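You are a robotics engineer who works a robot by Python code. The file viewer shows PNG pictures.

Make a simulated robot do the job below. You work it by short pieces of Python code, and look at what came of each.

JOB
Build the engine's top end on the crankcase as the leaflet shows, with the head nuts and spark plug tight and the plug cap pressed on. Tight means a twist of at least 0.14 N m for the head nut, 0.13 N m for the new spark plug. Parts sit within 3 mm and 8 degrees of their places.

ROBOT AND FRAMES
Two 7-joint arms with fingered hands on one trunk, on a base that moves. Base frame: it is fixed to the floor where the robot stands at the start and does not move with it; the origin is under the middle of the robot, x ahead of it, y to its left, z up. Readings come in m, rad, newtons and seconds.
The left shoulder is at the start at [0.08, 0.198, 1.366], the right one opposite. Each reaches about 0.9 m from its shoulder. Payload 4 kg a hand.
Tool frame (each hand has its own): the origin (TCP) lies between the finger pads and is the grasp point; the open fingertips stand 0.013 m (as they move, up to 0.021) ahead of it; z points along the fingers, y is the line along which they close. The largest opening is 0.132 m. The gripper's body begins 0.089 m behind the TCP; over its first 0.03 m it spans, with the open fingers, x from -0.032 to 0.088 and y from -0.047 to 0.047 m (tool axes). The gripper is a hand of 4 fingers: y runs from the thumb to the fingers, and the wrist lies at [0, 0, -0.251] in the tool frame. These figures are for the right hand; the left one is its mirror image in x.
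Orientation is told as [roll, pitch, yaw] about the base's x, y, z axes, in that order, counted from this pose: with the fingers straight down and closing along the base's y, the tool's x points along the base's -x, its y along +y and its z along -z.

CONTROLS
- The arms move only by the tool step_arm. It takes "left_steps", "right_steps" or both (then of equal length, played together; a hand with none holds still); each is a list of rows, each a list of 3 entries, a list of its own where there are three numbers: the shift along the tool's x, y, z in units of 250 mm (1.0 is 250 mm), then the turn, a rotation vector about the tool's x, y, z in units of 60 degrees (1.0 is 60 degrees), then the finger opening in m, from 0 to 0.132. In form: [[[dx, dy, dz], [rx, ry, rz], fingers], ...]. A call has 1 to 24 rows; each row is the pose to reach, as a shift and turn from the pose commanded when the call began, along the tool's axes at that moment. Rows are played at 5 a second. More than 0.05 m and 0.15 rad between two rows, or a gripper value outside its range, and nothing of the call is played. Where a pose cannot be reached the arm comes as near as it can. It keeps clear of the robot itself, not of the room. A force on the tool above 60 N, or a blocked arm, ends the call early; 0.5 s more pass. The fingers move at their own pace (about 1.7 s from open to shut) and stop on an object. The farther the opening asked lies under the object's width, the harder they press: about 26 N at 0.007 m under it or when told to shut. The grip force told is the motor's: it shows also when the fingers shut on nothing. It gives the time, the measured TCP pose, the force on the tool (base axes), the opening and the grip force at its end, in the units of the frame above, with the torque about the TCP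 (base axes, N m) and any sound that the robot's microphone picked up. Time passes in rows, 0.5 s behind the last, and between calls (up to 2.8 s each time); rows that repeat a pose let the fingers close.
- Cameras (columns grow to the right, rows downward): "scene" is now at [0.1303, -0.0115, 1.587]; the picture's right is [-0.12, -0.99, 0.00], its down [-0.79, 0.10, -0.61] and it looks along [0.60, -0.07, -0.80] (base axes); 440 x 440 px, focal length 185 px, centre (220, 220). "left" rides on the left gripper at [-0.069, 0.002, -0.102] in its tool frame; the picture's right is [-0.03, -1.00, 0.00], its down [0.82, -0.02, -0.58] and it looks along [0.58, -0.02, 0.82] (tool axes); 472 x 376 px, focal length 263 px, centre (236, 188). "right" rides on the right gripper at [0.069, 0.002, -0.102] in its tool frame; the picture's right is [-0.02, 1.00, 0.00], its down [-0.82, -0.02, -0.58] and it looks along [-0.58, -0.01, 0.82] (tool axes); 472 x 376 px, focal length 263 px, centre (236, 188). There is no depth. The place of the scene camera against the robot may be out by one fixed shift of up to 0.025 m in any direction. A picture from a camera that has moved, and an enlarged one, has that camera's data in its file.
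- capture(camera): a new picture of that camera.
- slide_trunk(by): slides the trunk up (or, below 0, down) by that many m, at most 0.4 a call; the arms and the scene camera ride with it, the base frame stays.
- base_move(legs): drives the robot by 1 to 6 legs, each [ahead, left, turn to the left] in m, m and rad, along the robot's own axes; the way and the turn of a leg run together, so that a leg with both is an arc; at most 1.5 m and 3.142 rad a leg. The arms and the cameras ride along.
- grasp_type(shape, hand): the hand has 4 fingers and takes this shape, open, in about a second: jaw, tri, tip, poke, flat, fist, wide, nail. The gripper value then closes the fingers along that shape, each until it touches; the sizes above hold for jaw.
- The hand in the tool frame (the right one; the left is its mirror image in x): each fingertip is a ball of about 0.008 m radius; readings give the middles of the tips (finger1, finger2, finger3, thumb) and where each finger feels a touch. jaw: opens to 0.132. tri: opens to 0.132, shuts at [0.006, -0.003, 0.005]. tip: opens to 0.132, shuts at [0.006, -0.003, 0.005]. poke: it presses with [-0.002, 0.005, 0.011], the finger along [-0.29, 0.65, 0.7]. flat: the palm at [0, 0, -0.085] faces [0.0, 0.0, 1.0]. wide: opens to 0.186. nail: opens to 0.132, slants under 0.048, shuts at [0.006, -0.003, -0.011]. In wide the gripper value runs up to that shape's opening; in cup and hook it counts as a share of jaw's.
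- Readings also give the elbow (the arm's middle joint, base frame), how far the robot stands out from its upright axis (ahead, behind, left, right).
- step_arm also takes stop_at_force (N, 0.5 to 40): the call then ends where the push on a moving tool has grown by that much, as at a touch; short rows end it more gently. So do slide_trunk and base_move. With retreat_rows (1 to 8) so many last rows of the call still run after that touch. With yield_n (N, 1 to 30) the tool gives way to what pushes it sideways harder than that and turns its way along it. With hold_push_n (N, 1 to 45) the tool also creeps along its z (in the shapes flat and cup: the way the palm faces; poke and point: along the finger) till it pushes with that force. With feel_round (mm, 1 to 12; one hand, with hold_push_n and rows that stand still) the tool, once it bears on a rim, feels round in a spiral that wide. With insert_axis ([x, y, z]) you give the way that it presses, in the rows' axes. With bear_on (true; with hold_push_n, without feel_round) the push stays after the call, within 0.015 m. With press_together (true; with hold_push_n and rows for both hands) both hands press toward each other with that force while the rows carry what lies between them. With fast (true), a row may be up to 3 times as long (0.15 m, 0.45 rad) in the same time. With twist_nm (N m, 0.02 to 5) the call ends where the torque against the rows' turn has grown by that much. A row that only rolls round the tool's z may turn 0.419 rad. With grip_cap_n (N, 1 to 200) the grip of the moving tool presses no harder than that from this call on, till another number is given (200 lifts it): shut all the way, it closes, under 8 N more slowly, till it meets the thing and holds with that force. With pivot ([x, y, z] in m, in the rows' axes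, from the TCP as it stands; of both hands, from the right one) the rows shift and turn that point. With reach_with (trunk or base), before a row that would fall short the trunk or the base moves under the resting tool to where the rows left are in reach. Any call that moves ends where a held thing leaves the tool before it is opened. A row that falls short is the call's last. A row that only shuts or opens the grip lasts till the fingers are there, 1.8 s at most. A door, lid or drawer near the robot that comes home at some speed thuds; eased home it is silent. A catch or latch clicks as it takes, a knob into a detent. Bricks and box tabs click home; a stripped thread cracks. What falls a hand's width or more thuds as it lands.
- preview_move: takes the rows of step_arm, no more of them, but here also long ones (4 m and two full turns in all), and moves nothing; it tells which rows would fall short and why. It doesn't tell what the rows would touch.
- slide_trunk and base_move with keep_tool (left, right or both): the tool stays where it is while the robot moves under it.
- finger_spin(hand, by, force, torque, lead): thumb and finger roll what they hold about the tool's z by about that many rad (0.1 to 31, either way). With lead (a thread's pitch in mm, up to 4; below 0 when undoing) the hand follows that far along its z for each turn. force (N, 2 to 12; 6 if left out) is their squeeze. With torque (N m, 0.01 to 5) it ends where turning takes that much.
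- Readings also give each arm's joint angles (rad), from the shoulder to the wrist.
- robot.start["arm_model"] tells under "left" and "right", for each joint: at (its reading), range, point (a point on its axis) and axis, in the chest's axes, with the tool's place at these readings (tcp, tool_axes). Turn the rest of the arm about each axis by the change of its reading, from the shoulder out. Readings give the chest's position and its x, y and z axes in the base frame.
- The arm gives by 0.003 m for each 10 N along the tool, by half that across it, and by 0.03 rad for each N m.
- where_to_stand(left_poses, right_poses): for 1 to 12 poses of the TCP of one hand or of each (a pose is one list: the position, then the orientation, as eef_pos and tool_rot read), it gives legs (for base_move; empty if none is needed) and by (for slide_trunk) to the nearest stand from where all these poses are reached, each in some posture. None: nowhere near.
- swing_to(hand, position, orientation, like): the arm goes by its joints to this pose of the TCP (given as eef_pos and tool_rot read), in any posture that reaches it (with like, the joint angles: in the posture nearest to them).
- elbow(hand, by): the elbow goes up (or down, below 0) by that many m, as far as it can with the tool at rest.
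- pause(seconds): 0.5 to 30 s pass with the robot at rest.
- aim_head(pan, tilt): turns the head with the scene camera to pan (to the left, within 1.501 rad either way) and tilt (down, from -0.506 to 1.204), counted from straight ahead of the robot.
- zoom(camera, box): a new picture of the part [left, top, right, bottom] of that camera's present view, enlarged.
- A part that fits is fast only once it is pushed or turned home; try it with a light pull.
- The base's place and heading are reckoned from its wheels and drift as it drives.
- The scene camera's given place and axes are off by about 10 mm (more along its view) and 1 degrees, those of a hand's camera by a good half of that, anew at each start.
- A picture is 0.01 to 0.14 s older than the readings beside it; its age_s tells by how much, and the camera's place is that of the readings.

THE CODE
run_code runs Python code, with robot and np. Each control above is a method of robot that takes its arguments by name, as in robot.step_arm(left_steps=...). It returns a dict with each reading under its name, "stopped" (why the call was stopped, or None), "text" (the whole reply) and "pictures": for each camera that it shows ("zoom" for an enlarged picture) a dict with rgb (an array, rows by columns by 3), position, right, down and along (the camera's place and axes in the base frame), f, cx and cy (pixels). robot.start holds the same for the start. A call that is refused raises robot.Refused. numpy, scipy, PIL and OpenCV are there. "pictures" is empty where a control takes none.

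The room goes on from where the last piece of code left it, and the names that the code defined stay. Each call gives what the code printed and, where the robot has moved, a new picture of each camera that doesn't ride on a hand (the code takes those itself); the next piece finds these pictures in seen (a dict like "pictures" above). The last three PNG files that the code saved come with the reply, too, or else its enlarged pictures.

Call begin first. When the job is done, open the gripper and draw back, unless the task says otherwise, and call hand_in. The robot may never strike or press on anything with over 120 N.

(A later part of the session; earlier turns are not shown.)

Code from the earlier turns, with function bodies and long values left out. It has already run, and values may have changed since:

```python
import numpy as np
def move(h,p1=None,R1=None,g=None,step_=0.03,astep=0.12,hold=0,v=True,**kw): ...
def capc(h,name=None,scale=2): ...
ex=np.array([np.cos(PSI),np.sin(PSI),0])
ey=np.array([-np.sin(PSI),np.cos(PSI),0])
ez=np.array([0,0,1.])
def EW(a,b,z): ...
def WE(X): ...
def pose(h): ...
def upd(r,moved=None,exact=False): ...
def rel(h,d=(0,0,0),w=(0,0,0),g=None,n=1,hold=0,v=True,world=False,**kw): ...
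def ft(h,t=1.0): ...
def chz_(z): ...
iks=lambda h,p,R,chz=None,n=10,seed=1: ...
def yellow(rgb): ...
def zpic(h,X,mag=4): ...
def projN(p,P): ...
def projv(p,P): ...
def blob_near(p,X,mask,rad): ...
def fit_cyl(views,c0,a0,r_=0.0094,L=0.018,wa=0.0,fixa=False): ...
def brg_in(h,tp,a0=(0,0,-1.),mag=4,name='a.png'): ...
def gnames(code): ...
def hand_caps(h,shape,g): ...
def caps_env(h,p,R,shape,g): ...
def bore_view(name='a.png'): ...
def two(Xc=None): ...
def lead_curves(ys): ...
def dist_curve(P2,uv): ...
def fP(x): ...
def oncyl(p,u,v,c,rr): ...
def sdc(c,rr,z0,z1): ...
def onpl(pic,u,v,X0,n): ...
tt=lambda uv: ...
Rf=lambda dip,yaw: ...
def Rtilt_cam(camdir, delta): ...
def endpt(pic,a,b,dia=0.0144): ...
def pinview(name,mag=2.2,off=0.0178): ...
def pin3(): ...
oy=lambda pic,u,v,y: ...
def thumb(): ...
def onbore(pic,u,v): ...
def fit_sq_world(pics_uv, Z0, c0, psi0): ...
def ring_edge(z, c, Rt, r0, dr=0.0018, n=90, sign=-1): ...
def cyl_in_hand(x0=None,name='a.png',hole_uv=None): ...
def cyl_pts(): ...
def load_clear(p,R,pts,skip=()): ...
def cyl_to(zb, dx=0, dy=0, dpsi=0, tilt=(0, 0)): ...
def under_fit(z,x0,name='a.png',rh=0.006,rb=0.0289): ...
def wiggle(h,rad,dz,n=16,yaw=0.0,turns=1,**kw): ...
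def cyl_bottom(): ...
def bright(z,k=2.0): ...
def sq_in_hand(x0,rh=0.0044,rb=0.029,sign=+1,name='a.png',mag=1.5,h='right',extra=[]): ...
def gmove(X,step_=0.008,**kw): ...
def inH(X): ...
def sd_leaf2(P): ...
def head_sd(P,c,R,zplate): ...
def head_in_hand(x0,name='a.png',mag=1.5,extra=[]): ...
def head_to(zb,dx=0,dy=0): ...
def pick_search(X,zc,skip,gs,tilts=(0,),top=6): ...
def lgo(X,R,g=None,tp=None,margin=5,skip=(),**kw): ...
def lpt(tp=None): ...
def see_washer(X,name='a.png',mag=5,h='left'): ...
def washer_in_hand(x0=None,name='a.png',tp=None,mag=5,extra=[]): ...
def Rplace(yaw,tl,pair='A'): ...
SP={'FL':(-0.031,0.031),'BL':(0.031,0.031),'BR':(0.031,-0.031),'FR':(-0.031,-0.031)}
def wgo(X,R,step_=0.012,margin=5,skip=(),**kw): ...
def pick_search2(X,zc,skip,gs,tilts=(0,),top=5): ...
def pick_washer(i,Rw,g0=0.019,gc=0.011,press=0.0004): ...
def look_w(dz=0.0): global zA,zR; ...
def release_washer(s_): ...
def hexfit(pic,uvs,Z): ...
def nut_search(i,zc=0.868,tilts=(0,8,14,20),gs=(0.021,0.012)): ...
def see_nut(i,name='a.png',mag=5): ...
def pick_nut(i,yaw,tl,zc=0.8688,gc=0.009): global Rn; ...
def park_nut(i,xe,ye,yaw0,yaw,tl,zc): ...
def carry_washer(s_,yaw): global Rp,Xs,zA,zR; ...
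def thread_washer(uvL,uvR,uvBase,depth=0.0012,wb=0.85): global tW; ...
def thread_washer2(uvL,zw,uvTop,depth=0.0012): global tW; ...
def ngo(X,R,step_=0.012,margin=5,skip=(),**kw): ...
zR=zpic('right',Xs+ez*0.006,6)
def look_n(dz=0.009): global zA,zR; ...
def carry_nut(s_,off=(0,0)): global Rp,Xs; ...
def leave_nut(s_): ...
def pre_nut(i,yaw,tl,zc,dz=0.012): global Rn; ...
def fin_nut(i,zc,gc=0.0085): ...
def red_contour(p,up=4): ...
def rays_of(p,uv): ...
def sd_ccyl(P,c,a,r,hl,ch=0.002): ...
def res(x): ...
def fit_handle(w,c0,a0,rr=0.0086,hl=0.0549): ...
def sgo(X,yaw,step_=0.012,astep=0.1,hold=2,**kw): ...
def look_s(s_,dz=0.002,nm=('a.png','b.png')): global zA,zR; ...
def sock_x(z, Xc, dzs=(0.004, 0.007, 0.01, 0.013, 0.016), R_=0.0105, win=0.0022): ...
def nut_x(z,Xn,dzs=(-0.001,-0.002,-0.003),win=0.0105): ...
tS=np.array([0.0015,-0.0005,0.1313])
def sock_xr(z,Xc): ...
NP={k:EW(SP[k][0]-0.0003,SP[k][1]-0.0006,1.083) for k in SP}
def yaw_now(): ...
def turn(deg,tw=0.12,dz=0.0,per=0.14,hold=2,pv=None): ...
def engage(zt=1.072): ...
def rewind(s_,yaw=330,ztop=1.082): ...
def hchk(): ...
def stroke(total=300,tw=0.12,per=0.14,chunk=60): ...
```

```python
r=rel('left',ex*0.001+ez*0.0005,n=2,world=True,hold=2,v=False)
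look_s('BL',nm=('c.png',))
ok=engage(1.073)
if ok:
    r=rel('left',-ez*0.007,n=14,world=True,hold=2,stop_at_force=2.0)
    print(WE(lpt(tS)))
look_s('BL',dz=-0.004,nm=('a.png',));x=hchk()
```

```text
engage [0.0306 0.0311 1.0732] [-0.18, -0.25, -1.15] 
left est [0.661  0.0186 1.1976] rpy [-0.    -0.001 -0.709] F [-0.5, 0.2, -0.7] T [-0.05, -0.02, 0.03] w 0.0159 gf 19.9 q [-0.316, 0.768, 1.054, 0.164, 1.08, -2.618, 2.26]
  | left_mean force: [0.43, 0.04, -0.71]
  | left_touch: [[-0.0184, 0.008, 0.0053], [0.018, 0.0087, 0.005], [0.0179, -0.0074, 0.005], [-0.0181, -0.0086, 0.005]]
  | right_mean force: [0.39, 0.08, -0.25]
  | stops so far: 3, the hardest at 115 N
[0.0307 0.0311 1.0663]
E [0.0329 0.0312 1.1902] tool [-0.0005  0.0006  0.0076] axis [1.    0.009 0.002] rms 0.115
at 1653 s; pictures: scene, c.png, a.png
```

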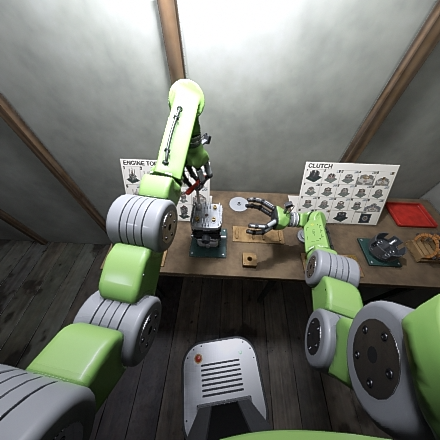

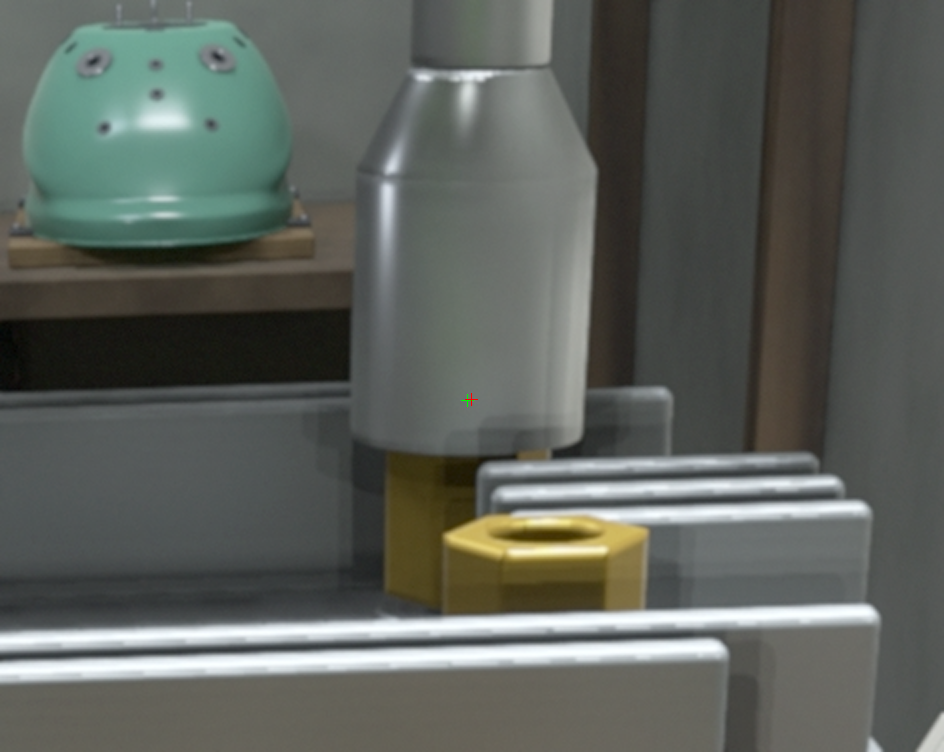

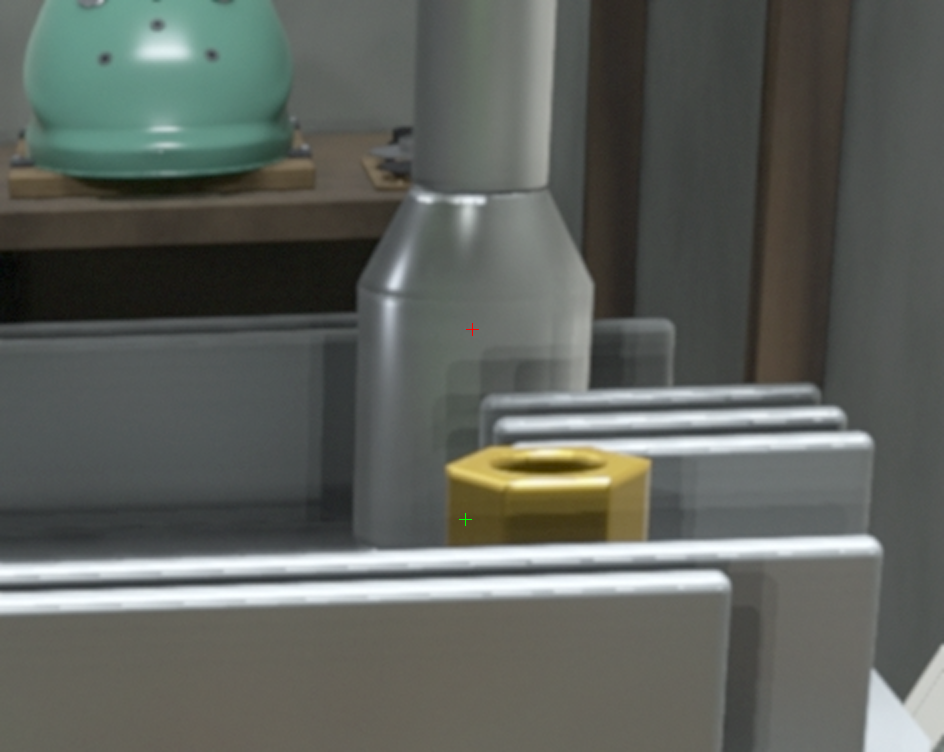

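```python
r=rel('left',-ez*0.0012,n=4,world=True,hold=3,stop_at_force=2.0)
x=hchk()
r=rel('left',g=0.023,hold=4)
x=hchk();p,R=pose('left');ht=R.T@(x[:3]-p)
look_s('BL',dz=0.004,nm=('a.png',))
capc('left','b.png');
```

```text
left est [0.661  0.0181 1.198 ] rpy [-0.001 -0.001 -0.708] F [0.5, 0.1, -0.8] T [-0.01, -0.02, -0.01] w 0.0159 gf 20.2 q [-0.318, 0.768, 1.056, 0.162, 1.08, -2.618, 2.26]
STOPPED: stopped in row 2 (left hand): the force on the tool changed by as much as was asked; the commanded pose now lies on the row's line, as far along as the tool got
  | left_touch: [[-0.0178, 0.0078, 0.0052], [0.0172, 0.0088, 0.0045], [0.018, -0.0075, 0.0048], [-0.018, -0.0089, 0.0053]]
  | stops so far: 3, the hardest at 115 N
  | stopped in row 2 (left hand): the force on the tool changed by as much as was asked; the commanded pose now lies on the row's line, as far along as the tool got
E [0.0328 0.0309 1.1911] tool [-0.0005  0.0006  0.0073] axis [1.    0.009 0.007] rms 0.131
left est [0.6608 0.0183 1.1982] rpy [-0.    -0.    -0.708] F [-0.6, -0.5, 0.5] T [0.03, 0.02, 0.01] w 0.0226 gf 0.1 q [-0.318, 0.766, 1.056, 0.162, 1.079, -2.618, 2.26]
  | left_mean force: [-0.01, -0.07, 0.21]
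  | right_mean force: [0.02, -0.09, 0.11]
  | stops so far: 3, the hardest at 115 N
E [0.031  0.0313 1.1918] tool [0.0012 0.0002 0.0066] axis [1.    0.008 0.031] rms 0.093
at 1656 s; pictures: scene, a.png, b.png
```

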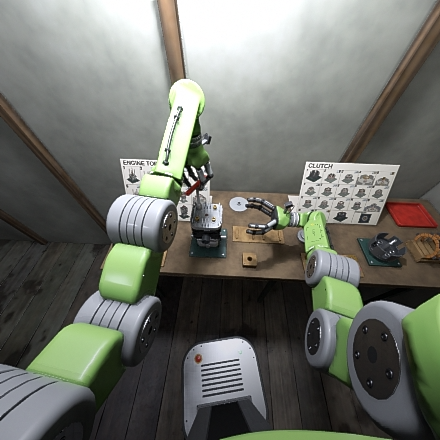

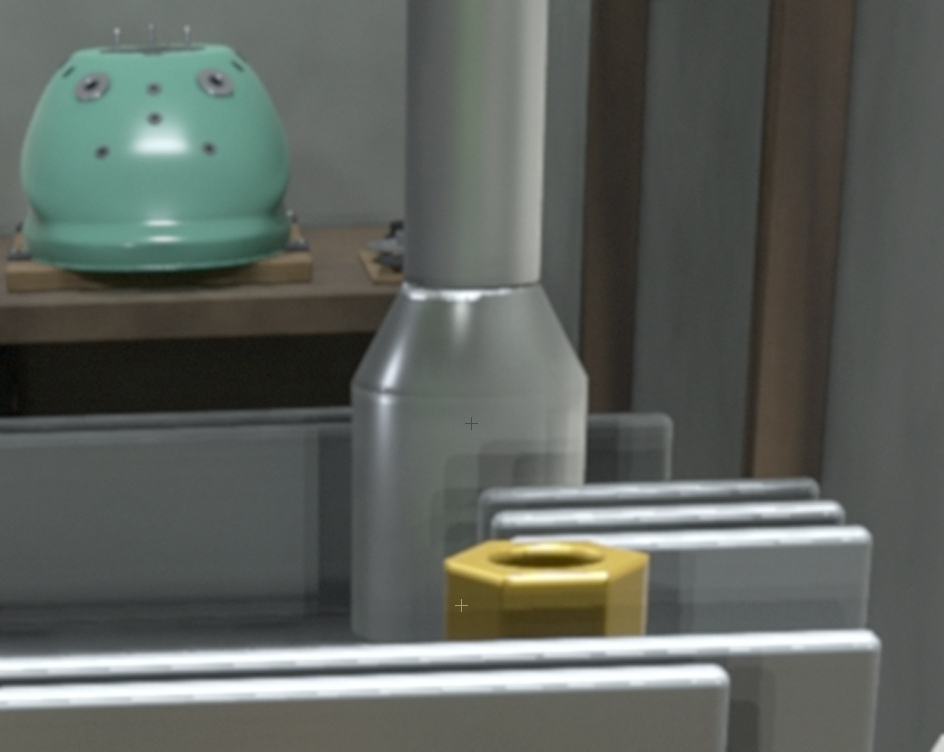

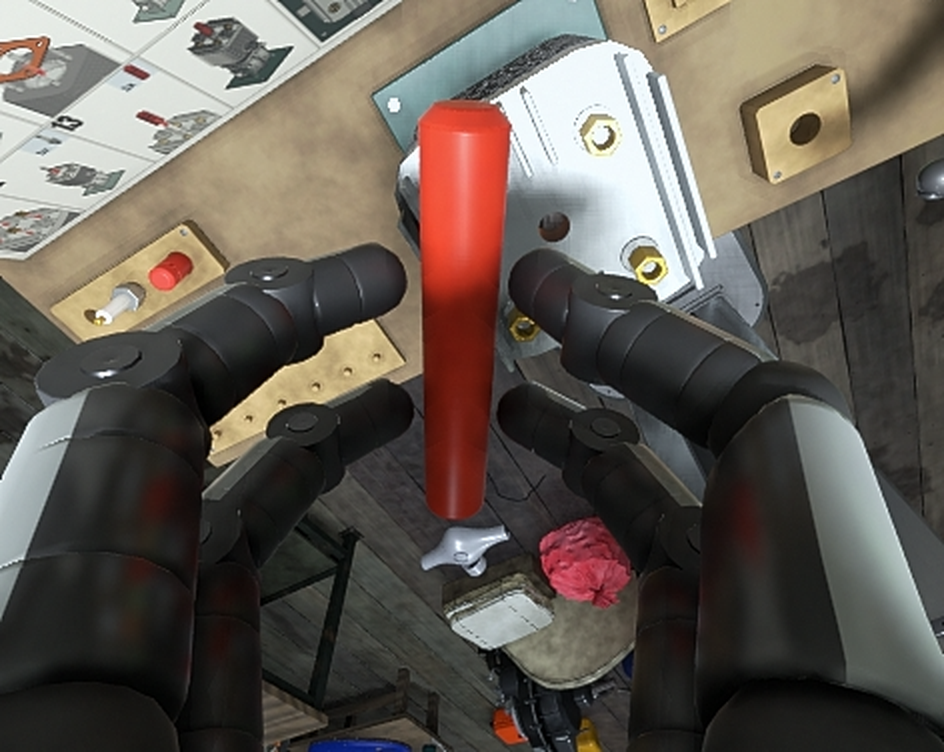

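```python
r=rel('left',-ez*0.0034,n=3,world=True,hold=2,v=False)
r=rel('left',g=0.015,hold=4,grip_cap_n=6,v=False)
r=rel('left',g=0.009,hold=3,grip_cap_n=18);print(r['left_fingertips'])
x=hchk();p,R=pose('left');ht=R.T@(x[:3]-p)
tS=np.array([0.0015,-0.0005,0.1266+ht[2]]);print(tS,WE(lpt(tS)))
r=rel('left',ez*0.004,n=4,world=True,hold=2,v=False)
free=stroke(tw=0.09,per=0.04,chunk=45)
r=ft('left',0.5);x=hchk()
look_s('BL',dz=-0.004,nm=('a.png',))
```

```text
left est [0.6604 0.018  1.1946] rpy [-0.001 -0.    -0.708] F [-0.2, -1.2, -1.0] T [-0.01, 0.0, 0.0] w 0.0159 gf 18.0 q [-0.321, 0.754, 1.056, 0.173, 1.072, -2.609, 2.257]
  | left_mean force: [-0.36, 0.22, -0.1]
  | left_touch: [[-0.0183, 0.009, 0.0036], [0.018, 0.0089, 0.0028], [0.018, -0.009, 0.0025], [-0.0184, -0.0084, 0.0034]]
  | right_mean force: [-0.16, 0.22, 0.21]
  | stops so far: 3, the hardest at 115 N
[[-0.0175, 0.0141, 0.0043], [0.0179, 0.0139, 0.0041], [0.0177, -0.0141, 0.0043], [-0.0183, -0.0135, 0.0033]]
E [0.0306 0.0316 1.1932] tool [0.0017 0.0008 0.0014] axis [ 1.    -0.008  0.026] rms 0.137
[ 0.0015 -0.0005  0.128 ] [0.0301 0.0304 1.0666]
yaw 285.3 sock [0.0308 0.0304 1.0702] T [-0.01, 0.05, 0.03] F [-0.12, -0.7, -1.48] q7 1.587 w 0.0159  []
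yaw 240.3 sock [0.031  0.0306 1.0711] T [0.05, 0.06, 0.01] F [-0.21, 0.01, -1.27] q7 0.799 w 0.0159  []
yaw 195.3 sock [0.0311 0.0314 1.0706] T [0.0, 0.02, 0.03] F [0.01, 0.05, -0.91] q7 -0.007 w 0.016  []
yaw 150.4 sock [0.0307 0.0318 1.0707] T [0.02, 0.01, 0.04] F [0.28, 0.09, -2.27] q7 -0.792 w 0.016  []
yaw 105.5 sock [0.0304 0.0307 1.0708] T [0.06, -0.02, -0.02] F [0.25, 0.2, -2.58] q7 -1.595 w 0.016  []
yaw 60.4 sock [0.0301 0.0311 1.0709] T [-0.03, -0.02, -0.01] F [-0.02, 0.42, -2.04] q7 -2.386 w 0.016  []
yaw 30.4 sock [0.031  0.0313 1.0704] T [-0.05, 0.01, 0.0] F [-0.2, -0.29, -0.85] q7 -2.848 w 0.016  []
F [-0.28 -0.78 -0.79] tau [-0.04, -0.01, 0.04] pos [0.0323 0.0328 1.198 ] rot [-0.003, -0.003, 0.341] w 0.016 gf 18.0
  tips [[-0.0175, 0.0141, 0.0043], [0.0179, 0.0139, 0.0041], [0.0177, -0.0141, 0.0043], [-0.0179, -0.0145, 0.0041]] [('left_touch', [[-0.0176, 0.0086, 0.0034], [0.0181, 0.0089, 0.0031], [0.0187, -0.0092, 0.0034], [-0.018, -0.0089, 0.0028]])]
E [0.0295 0.032  1.1976] tool [0.0021 0.0007 0.0007] axis [ 1.    -0.     0.024] rms 0.173
at 1692 s; pictures: scene, a.png
```

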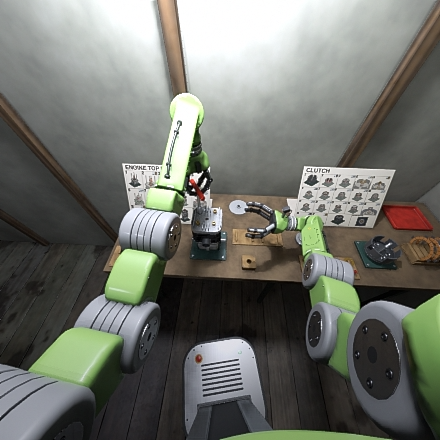

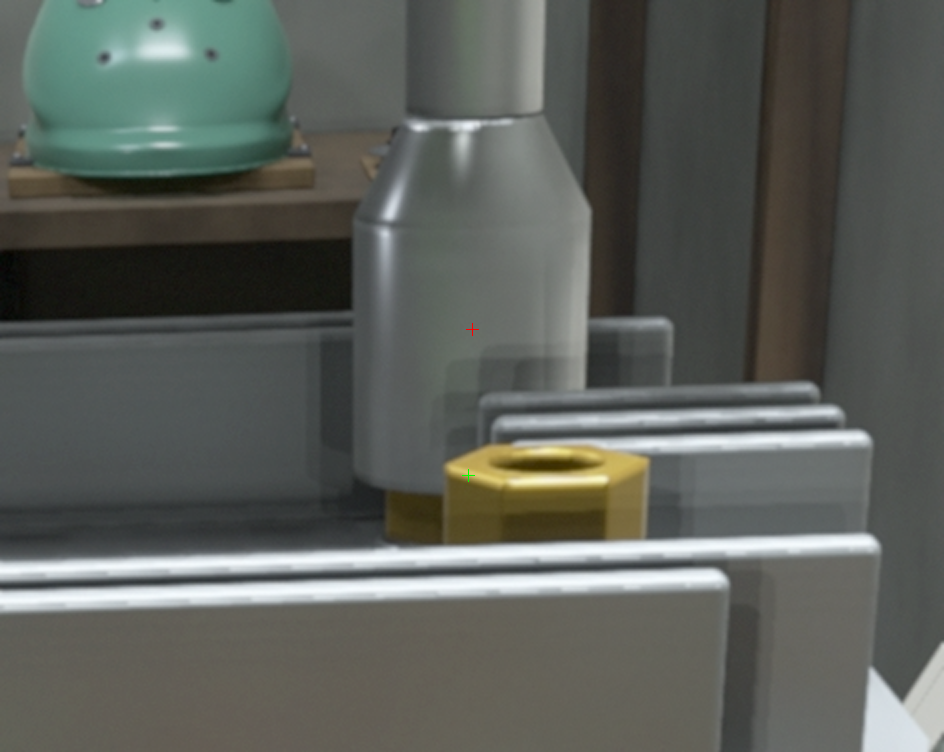

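```python
r=rel('left',g=0.009,hold=1,grip_cap_n=9,v=False)
tS[2]=0.1266+0.0007
NP['BL']=EW(0.0307,0.0308,1.08)
rewind('BL',ztop=1.0795)
look_s('BL',nm=('a.png',));x=hchk()
print('sock',np.round(sock_xr(zR,EW(*SP['BL'],1.0835)),5))
```

```text
sock [0.0307 0.0303 1.0855] q [-0.319, 0.754, 1.077, 0.152, 1.084, -2.623, -0.358] None 1.422
sock [0.0293 0.031  1.0859] q [-0.318, 0.787, 1.077, 0.127, 1.091, -2.63, 2.267] [0.01, -0.16, -1.42] 1.411
sock [0.0308 0.0306 1.0827] q [-0.318, 0.794, 1.038, 0.171, 1.121, -2.665, 2.297] [-0.19, -0.27, -1.16] 1.408
E [0.0315 0.0319 1.2095] tool [0.0013 0.0007 0.0006] axis [ 1.    -0.006  0.048] rms 0.117
sock [0.0016 0.0211]
at 1705 s; pictures: scene, a.png
```

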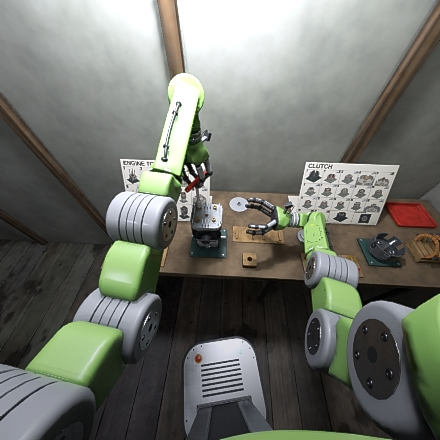

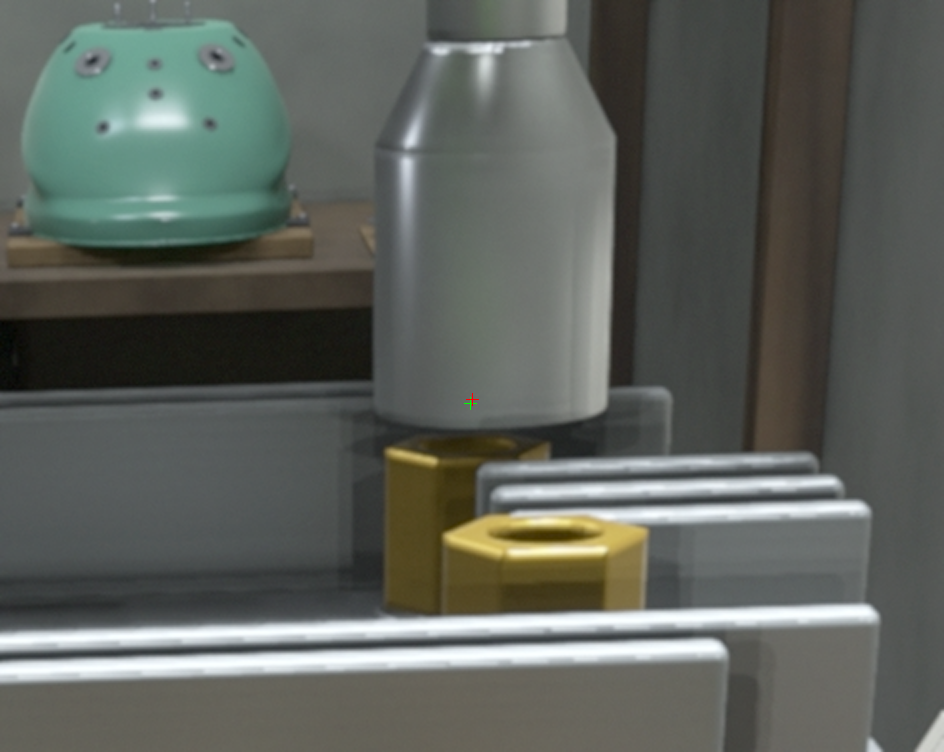

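```python
r=rel('left',-ex*0.0021+ey*0.0012,n=3,world=True,hold=2,v=False,grip_cap_n=14)
tS[0]=-0.0009
look_s('BL',nm=('c.png',))
print('sock',np.round(sock_xr(zR,EW(*SP['BL'],1.0835)),5))
ok=engage(1.071)
if ok:
    r=rel('left',-ez*0.006,n=12,world=True,hold=2,stop_at_force=2.0)
    print(WE(lpt(tS)))
look_s('BL',dz=-0.004,nm=('a.png',));x=hchk()
```

```text
sock [-0.0009  0.0211]
engage [0.0316 0.03   1.0791] [-0.3, 0.1, 0.1] stopped in row 8 (left hand): the force on the tool changed by as much as was asked; the commanded pose now lies on the row's line, as far along as the tool got
E [0.0301 0.0324 1.206 ] tool [0.0016 0.001  0.0005] axis [ 1.    -0.003  0.036] rms 0.145
at 1708 s; pictures: scene, c.png, a.png
```

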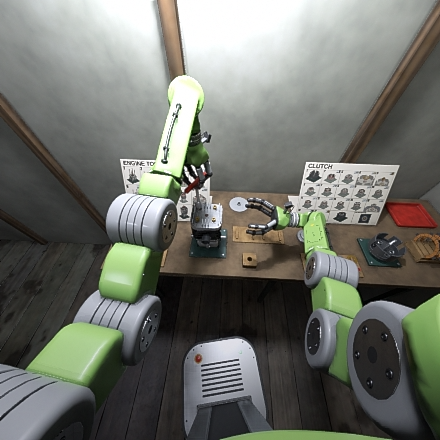

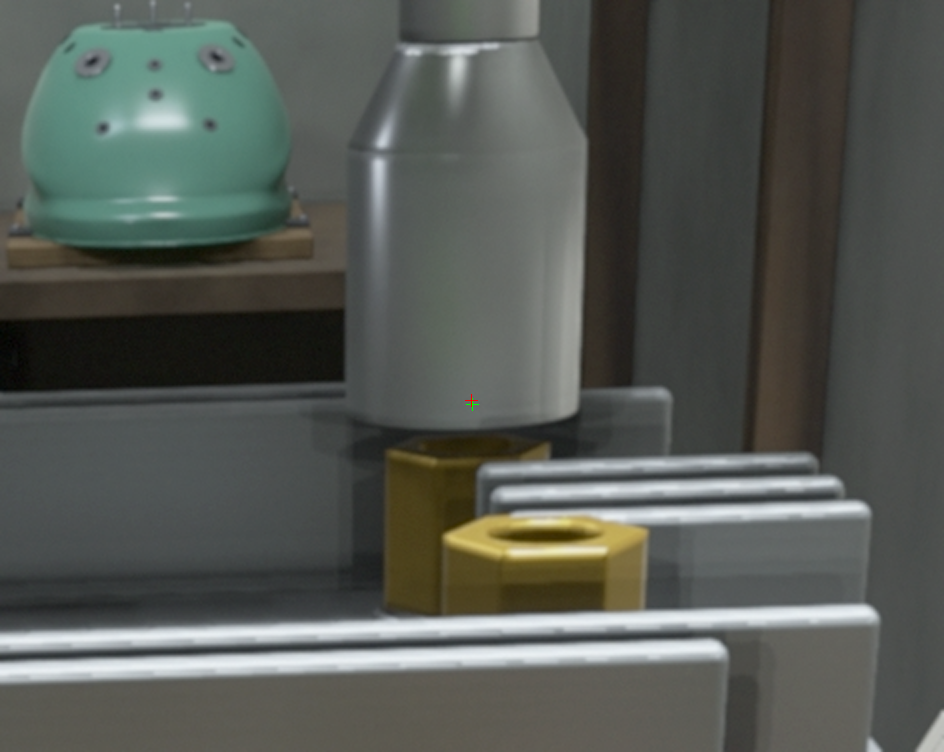

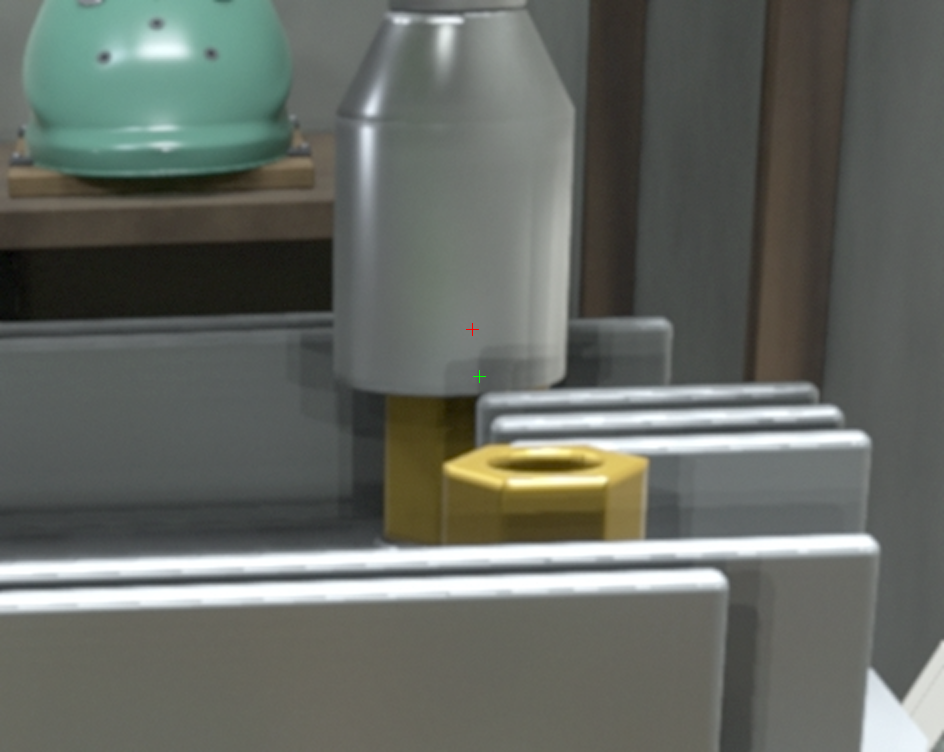

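```python
r=rel('left',ez*0.003,n=3,world=True,hold=3,v=False)
look_s('BL',nm=('c.png',))
sx=sock_xr(zR,EW(*SP['BL'],1.0825));print('sock',np.round(sx,5));x=hchk()
d=-(sx[0]+0.0004)/0.866
r=rel('left',[-d,0,0],n=3,hold=2,v=False);tS[0]+=d
look_s('BL',nm=('b.png',))
print('sock',np.round(sock_xr(zR,EW(*SP['BL'],1.0825)),5),tS,WE(lpt(tS)))
ok=engage(1.071)
if ok:
    r=rel('left',-ez*0.006,n=12,world=True,hold=2,stop_at_force=2.0)
    print(WE(lpt(tS)))
look_s('BL',dz=-0.004,nm=('a.png',));x=hchk()
```

```text
sock [-0.0016  0.021 ]
E [0.0303 0.0332 1.2086] tool [0.0017 0.001  0.0007] axis [ 1.    -0.002  0.039] rms 0.144
sock [-0.0003  0.0211] [ 0.0005 -0.0005  0.1273] [0.0315 0.0307 1.0821]
engage [0.0313 0.0306 1.071 ] [-0.06, -0.43, -1.03] 
left est [0.6609 0.0192 1.1923] rpy [-0.002 -0.001 -0.713] F [0.3, -0.9, 0.8] T [-0.04, -0.02, -0.01] w 0.0156 gf 13.9 q [-0.316, 0.744, 1.038, 0.206, 1.089, -2.628, 2.264]
  | left_mean force: [0.1, -0.46, -0.49]
  | left_touch: [[-0.0179, 0.009, 0.0028], [0.0183, 0.0089, 0.0042], [0.0181, -0.0085, 0.0031], [-0.0184, -0.0082, 0.003]]
  | right_mean force: [0.52, -0.49, -0.25]
  | stops so far: 3, the hardest at 115 N
[0.0313 0.0309 1.065 ]
E [0.0311 0.0329 1.1918] tool [0.0016 0.0007 0.0004] axis [ 1.    -0.004  0.04 ] rms 0.125
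at 1717 s; pictures: scene, c.png, b.png, a.png
```

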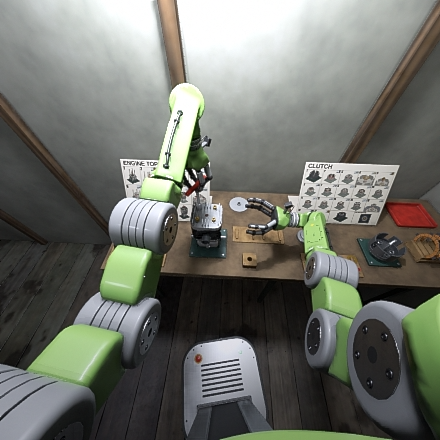

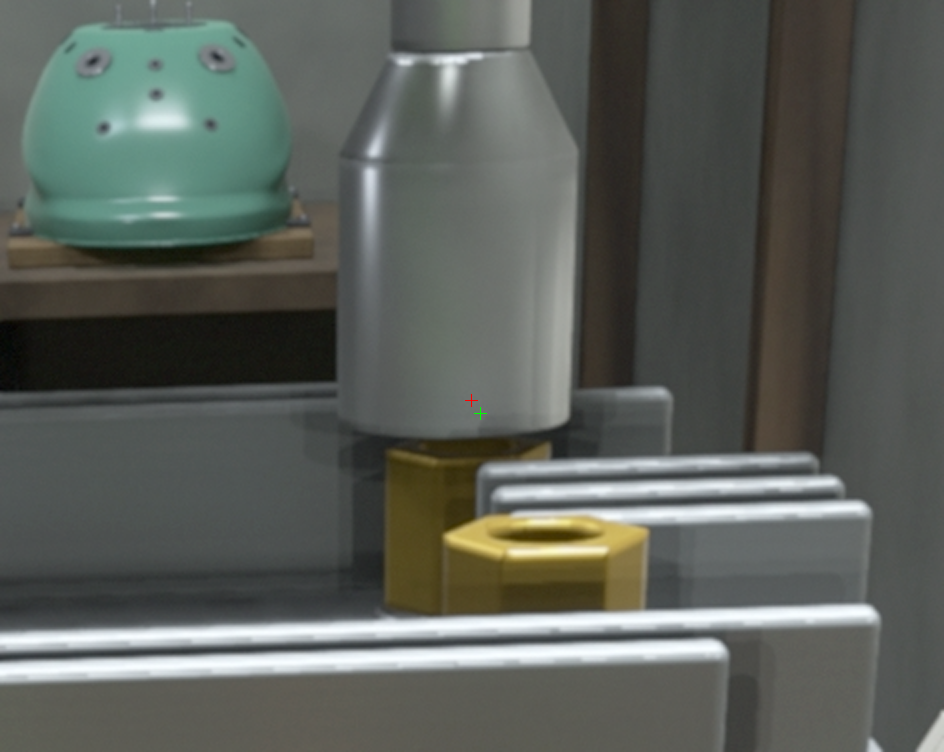

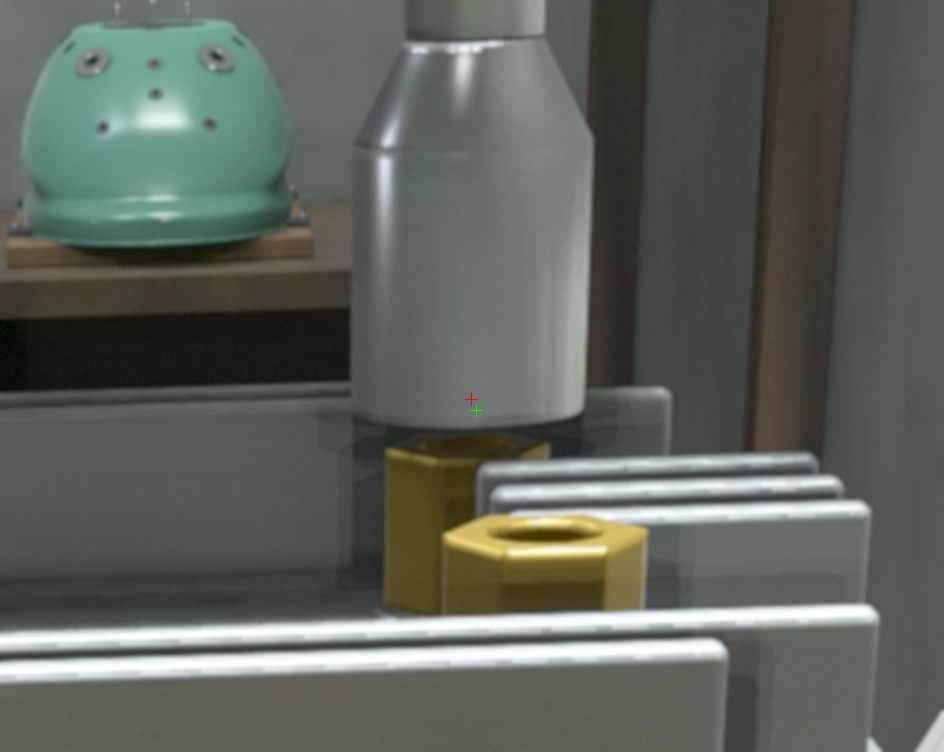

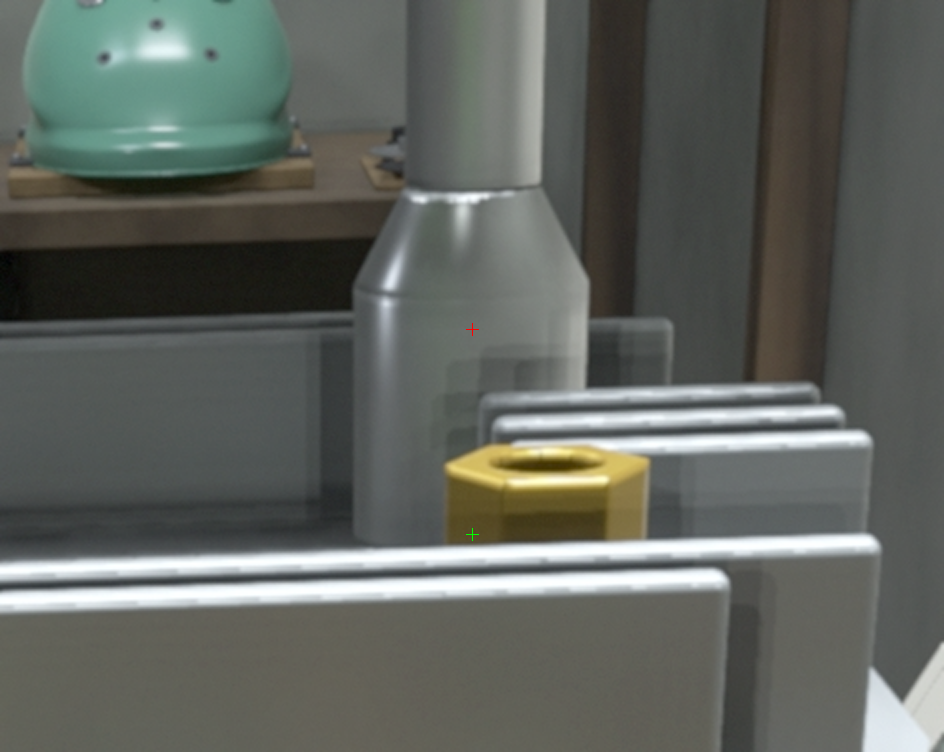

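```python
r=rel('left',g=0.022,hold=4,v=False)
x=hchk();ZHD=x[2]
tS=np.array([0,0,0.1305])
R=Rplace(yaw_now(),0)
r=move('left',np.array([NP['BL'][0],NP['BL'][1],ZHD+0.0036]),R,step_=0.001,hold=2,v=False)
x=hchk()
free=stroke(total=300,tw=0.09,per=0.04,chunk=45)
r=ft('left',0.5);x=hchk()
capc('left','a.png');
```

```text
E [0.0313 0.0317 1.1916] tool [ 0.0007 -0.0003  0.0007] axis [ 1.    -0.003  0.033] rms 0.109
E [0.0309 0.0323 1.1918] tool [0.0007 0.0014 0.0034] axis [ 1.    -0.002  0.03 ] rms 0.099
yaw 285.1 sock [0.0311 0.031  1.0644] T [-0.01, 0.0, 0.01] F [-0.22, 0.15, -0.15] q7 1.569 w 0.0222  []
yaw 240.2 sock [0.0308 0.0314 1.0646] T [-0.01, -0.01, 0.03] F [-0.17, 0.14, -0.05] q7 0.768 w 0.0224  []
yaw 195.2 sock [0.0307 0.0307 1.0633] T [0.02, 0.01, 0.05] F [-0.22, 0.57, -1.04] q7 -0.024 w 0.0224  []
yaw 150.3 sock [0.0308 0.0304 1.064 ] T [0.0, 0.04, 0.08] F [-0.5, 0.04, -1.14] q7 -0.841 w 0.022  []
yaw 105.3 sock [0.0307 0.0313 1.0636] T [-0.02, -0.01, 0.17] F [0.05, 0.78, -0.65] q7 -1.597 w 0.0221  []
yaw 60.4 sock [0.0305 0.0322 1.0635] T [0.03, -0.01, 0.23] F [-0.03, 0.12, -1.82] q7 -2.398 w 0.0224  []
yaw 30.4 sock [0.0306 0.0323 1.0632] T [0.01, -0.01, 0.3] F [-0.49, 0.46, -0.69] q7 -2.831 w 0.0222  []
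F [-0.19  0.53 -1.08] tau [-0.03, -0.02, 0.34] pos [0.0303 0.0324 1.1935] rot [-0.002, -0.001, 0.341] w 0.0222 gf 0.0
  tips [[-0.0184, 0.0196, 0.0053], [0.0176, 0.0185, 0.0049], [0.0179, -0.0188, 0.0048], [-0.0178, -0.0192, 0.0047]] [('left_touch', [[-0.0199, 0.0136, 0.0039], None, [0.0191, -0.0138, 0.0039], None])]
E [0.0305 0.0326 1.1918] tool [-0.0003  0.0003  0.0019] axis [ 0.976 -0.216  0.041] rms 0.14
at 1756 s; pictures: scene, a.png
```

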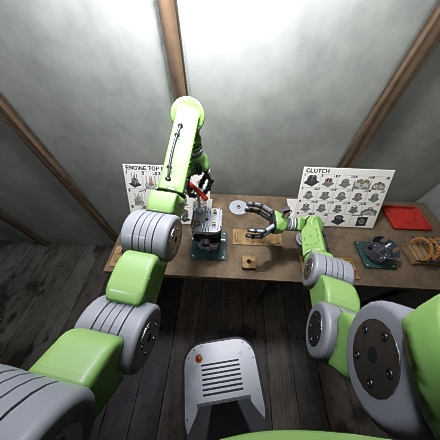

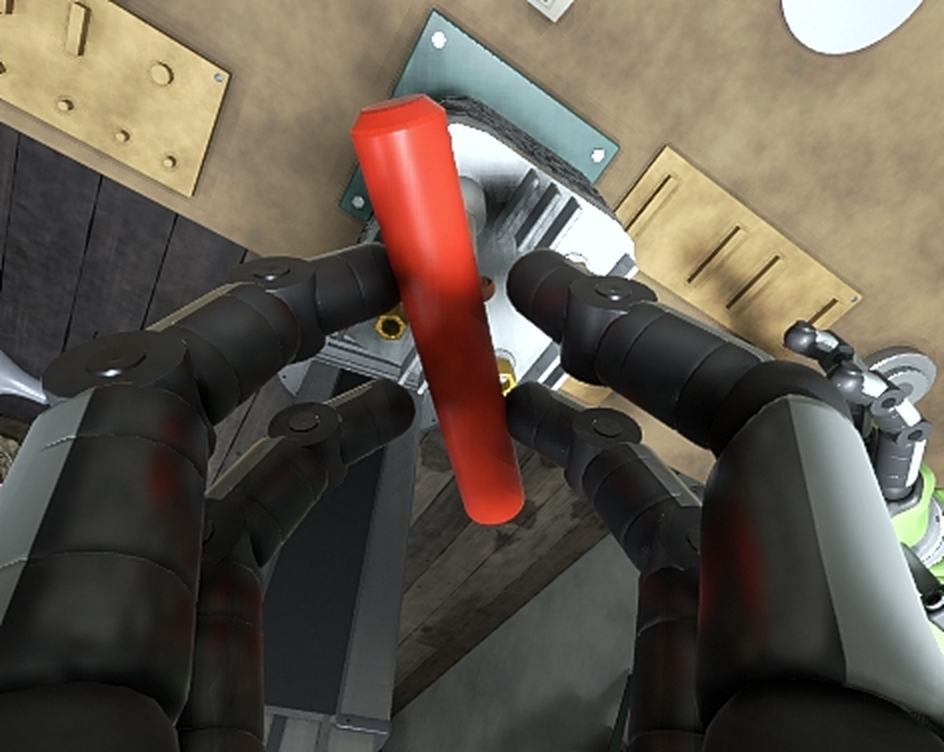

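```python
print(r['text'])
r=turn(-13,tw=None,per=0.06)
x=hchk()
def regrip(s_):
    global tS
    x=hchk();p,R=pose('left');ht=R.T@(x[:3]-p)
    a=np.array([np.cos(x[3]),np.sin(x[3]),0]);at_=R.T@a;at_*=np.sign(at_[0]);da=np.arctan2(at_[1],at_[0])
    r=rel('left',[0,0,ht[2]-0.0042],[0,0,da],n=3,hold=2,v=False)
    r=rel('left',g=0.015,hold=4,grip_cap_n=6,v=False)
    r=rel('left',g=0.009,hold=3,grip_cap_n=16,v=False);print(r['left_touch'],r['left_gripper_width'],r['left_wrist_torque'],r['left_mean force'])
    x=hchk();p,R=pose('left');ht=R.T@(x[:3]-p);t=R.T@(NP[s_]-p)
    tS=np.array([t[0],t[1],0.1266+ht[2]]);print('tS',np.round(tS,4))
regrip('BL')
r=rel('left',ez*0.004,n=4,world=True,hold=1,stop_at_force=5)
r=rel('left',ez*0.024,n=8,world=True,hold=2,stop_at_force=5)
look_s('BL',dz=-0.004);x=hchk()
```

```text
time: 1756.3
left_eef_pos: [0.6595, 0.0205, 1.1935]
left_tool_rot: [-0.002, -0.001, 0.341]
left_force: [0.0, 1.2, -0.9]
left_mean force: [-0.19, 0.53, -1.08]
left_wrist_torque: [-0.03, -0.02, 0.34]
left_gripper_width: 0.0222
left_grip_force: 0.0
left_shape: jaw
left_fingertips: [[-0.0184, 0.0196, 0.0053], [0.0176, 0.0185, 0.0049], [0.0179, -0.0188, 0.0048], [-0.0178, -0.0192, 0.0047]]
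left_touch: [[-0.0199, 0.0136, 0.0039], -, [0.0191, -0.0138, 0.0039], -]
left_joint angles: [-0.318, 0.686, 0.892, 0.466, 1.22, -2.78, -2.831]
left_elbow: [0.3798, 0.1121, 1.3404]
right_eef_pos: [0.592, -0.171, 1.0745]
right_tool_rot: [-3.08, 1.482, 1.442]
right_force: [-0.7, 0.1, -0.2]
right_mean force: [-0.19, 0.12, 0.25]
right_wrist_torque: [0.02, -0.01, 0.02]
right_gripper_width: 0.1086
right_grip_force: 0.1
right_shape: jaw
right_fingertips: [[0.018, 0.0627, 0.0065], [-0.0178, 0.0621, 0.0055], [-0.0184, -0.0623, 0.006], [0.0187, -0.0633, 0.0049]]
right_joint angles: [0.476, 0.288, 0.627, 0.288, 2.452, -2.389, 0.546]
right_elbow: [0.2999, -0.2923, 1.1967]
trunk travel left (down, up): [-0.84, 0.0]
robot x, y, heading: [0.0385, 0.0012, -0.001]
stands out: [0.711, 0.275, 0.282, 0.473]
chest position: [0.0459, -0.0011, 1.4327]
chest axes: [[1.0, -0.0019, -0.0032], [0.0019, 1.0, 0.001], [0.0032, -0.001, 1.0]]
head pan, tilt: [-0.124, 0.92]
stops so far: 3, the hardest at 115 N
yaw 43.3 sock [0.0305 0.0317 1.0639] T [0.04, 0.06, 0.07] F [-0.21, 0.82, -2.14] q7 -2.655 w 0.0216  []
E [0.0301 0.032  1.1906] tool [-0.0002  0.0008  0.0042] axis [ 1.    -0.021  0.023] rms 0.21
E [0.0301 0.032  1.1908] tool [-0.0002  0.0008  0.0039] axis [ 1.    -0.019  0.026] rms 0.218
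[[-0.0184, 0.0091, 0.0048], [0.018, 0.0092, 0.0047], [0.0188, -0.0092, 0.0052], [-0.0181, -0.0088, 0.0047]] 0.0173 [0.0, -0.02, 0.06] [-0.25, 0.02, 0.23]
E [0.0303 0.0319 1.192 ] tool [-0.0008  0.0008  0.0033] axis [ 1.    -0.02   0.028] rms 0.22
tS [-0.0001 -0.0003  0.1299]
left est [0.6595 0.0181 1.1959] rpy [ 0.    -0.001  0.578] F [-1.1, -0.7, -0.6] T [-0.02, 0.03, 0.04] w 0.0169 gf 15.8 q [-0.318, 0.691, 0.932, 0.401, 1.169, -2.724, -2.644]
STOPPED: stopped in row 4 (left hand): the force on the tool changed by as much as was asked; the commanded pose now lies on the row's line, as far along as the tool got
  | left_touch: [[-0.0194, 0.0092, 0.0045], [0.0178, 0.0083, 0.0048], [0.0183, -0.0102, 0.0048], [-0.0179, -0.0076, 0.0047]]
  | stops so far: 3, the hardest at 115 N
  | stopped in row 4 (left hand): the force on the tool changed by as much as was asked; the commanded pose now lies on the row's line, as far along as the tool got
left est [0.6601 0.0179 1.2006] rpy [ 0.    -0.002  0.578] F [0.6, 0.5, 0.9] T [-0.03, 0.01, 0.02] w 0.0169 gf 15.9 q [-0.318, 0.7, 0.934, 0.393, 1.171, -2.726, -2.642]
STOPPED: stopped in row 3 (left hand): the force on the tool changed by as much as was asked; the commanded pose now lies on the row's line, as far along as the tool got
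  | left_touch: [[-0.0191, 0.0091, 0.0053], [0.0187, 0.0093, 0.005], [0.019, -0.0108, 0.0054], [-0.0179, -0.009, 0.0052]]
  | stops so far: 3, the hardest at 115 N
  | stopped in row 3 (left hand): the force on the tool changed by as much as was asked; the commanded pose now lies on the row's line, as far along as the tool got
E [0.0314 0.0313 1.1973] tool [-0.0009  0.0008  0.003 ] axis [ 1.   -0.02  0.03] rms 0.21
at 1765 s; pictures: scene, a.png, b.png
```

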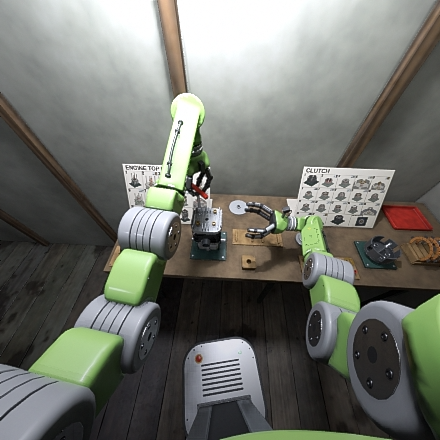

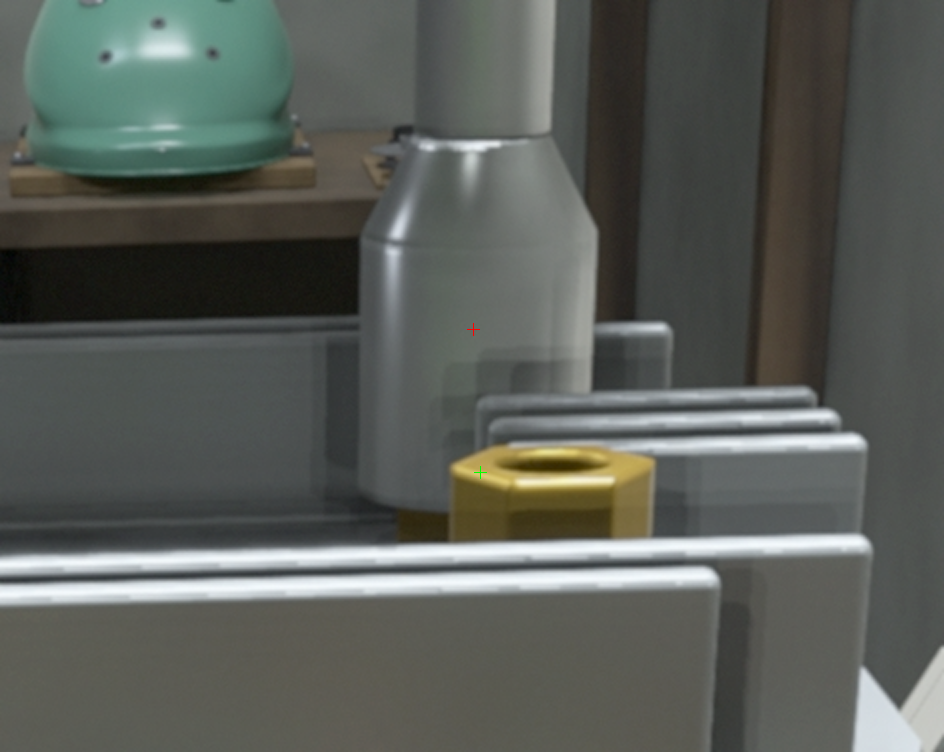

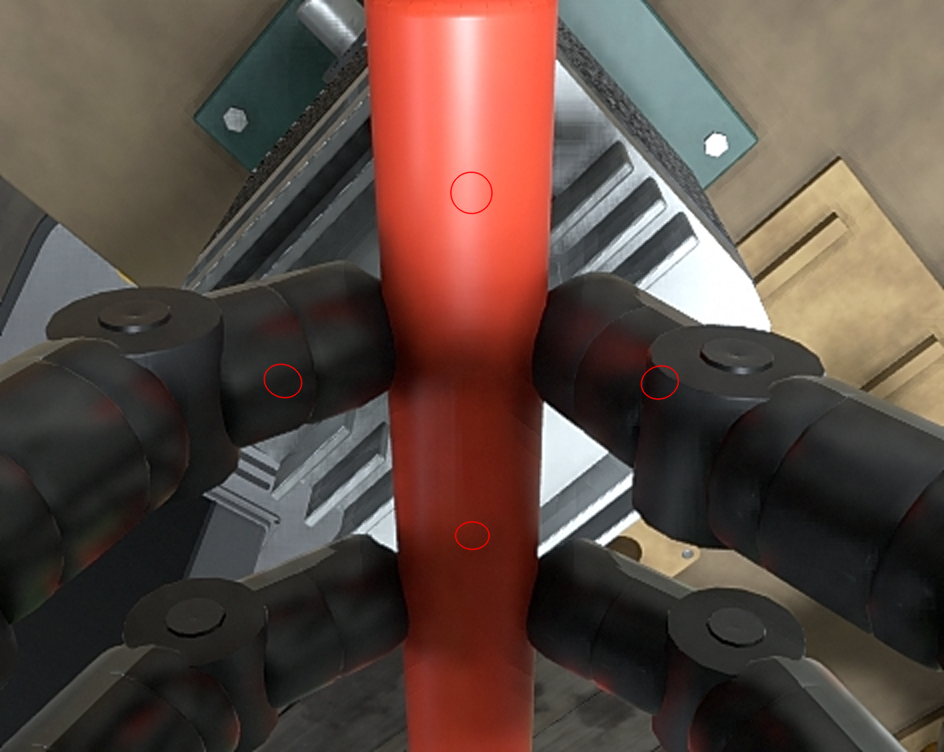

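```python
for k in range(4):
    r=robot.pause(seconds=0.5);upd(r);print(r['left_force'],r['left_mean force'],r['left_wrist_torque'])
r=turn(-2.5,tw=None,per=0.02)
for k in range(4):
    r=robot.pause(seconds=0.5);upd(r);print(r['left_force'],r['left_mean force'],r['left_wrist_torque'])
look_s('BL',dz=-0.004,nm=('a.png',));x=hchk()
```

```text
[-0.5, 1.2, -1.6] [-0.21, 0.12, -0.79] [0.0, -0.03, 0.02]
[0.5, -0.7, -2.3] [-0.07, 0.04, -1.77] [-0.01, 0.01, 0.03]
[-0.1, -0.1, -1.9] [0.01, 0.48, -1.86] [-0.01, 0.01, 0.0]
[0.6, 0.4, -2.8] [-0.08, 0.21, -2.44] [0.0, -0.04, -0.02]
yaw 46.5 sock [0.0315 0.0305 1.0677] T [-0.02, 0.04, -0.04] F [0.19, 0.13, -1.13] q7 -2.606 w 0.0169  []
[0.2, -0.2, -1.1] [0.39, -0.1, -1.47] [0.02, -0.01, 0.01]
[-0.3, 0.8, -2.0] [-0.2, 0.13, -1.44] [-0.01, 0.03, -0.03]
[-0.5, 0.5, -1.7] [-0.08, -0.17, -1.37] [-0.01, 0.03, -0.01]
[0.0, -0.4, -1.3] [-0.08, 0.38, -1.19] [0.0, -0.03, 0.02]
E [0.031  0.0311 1.1943] tool [-0.0008  0.0007  0.0036] axis [ 1.    -0.016  0.022] rms 0.238
at 1770 s; pictures: scene, a.png
```

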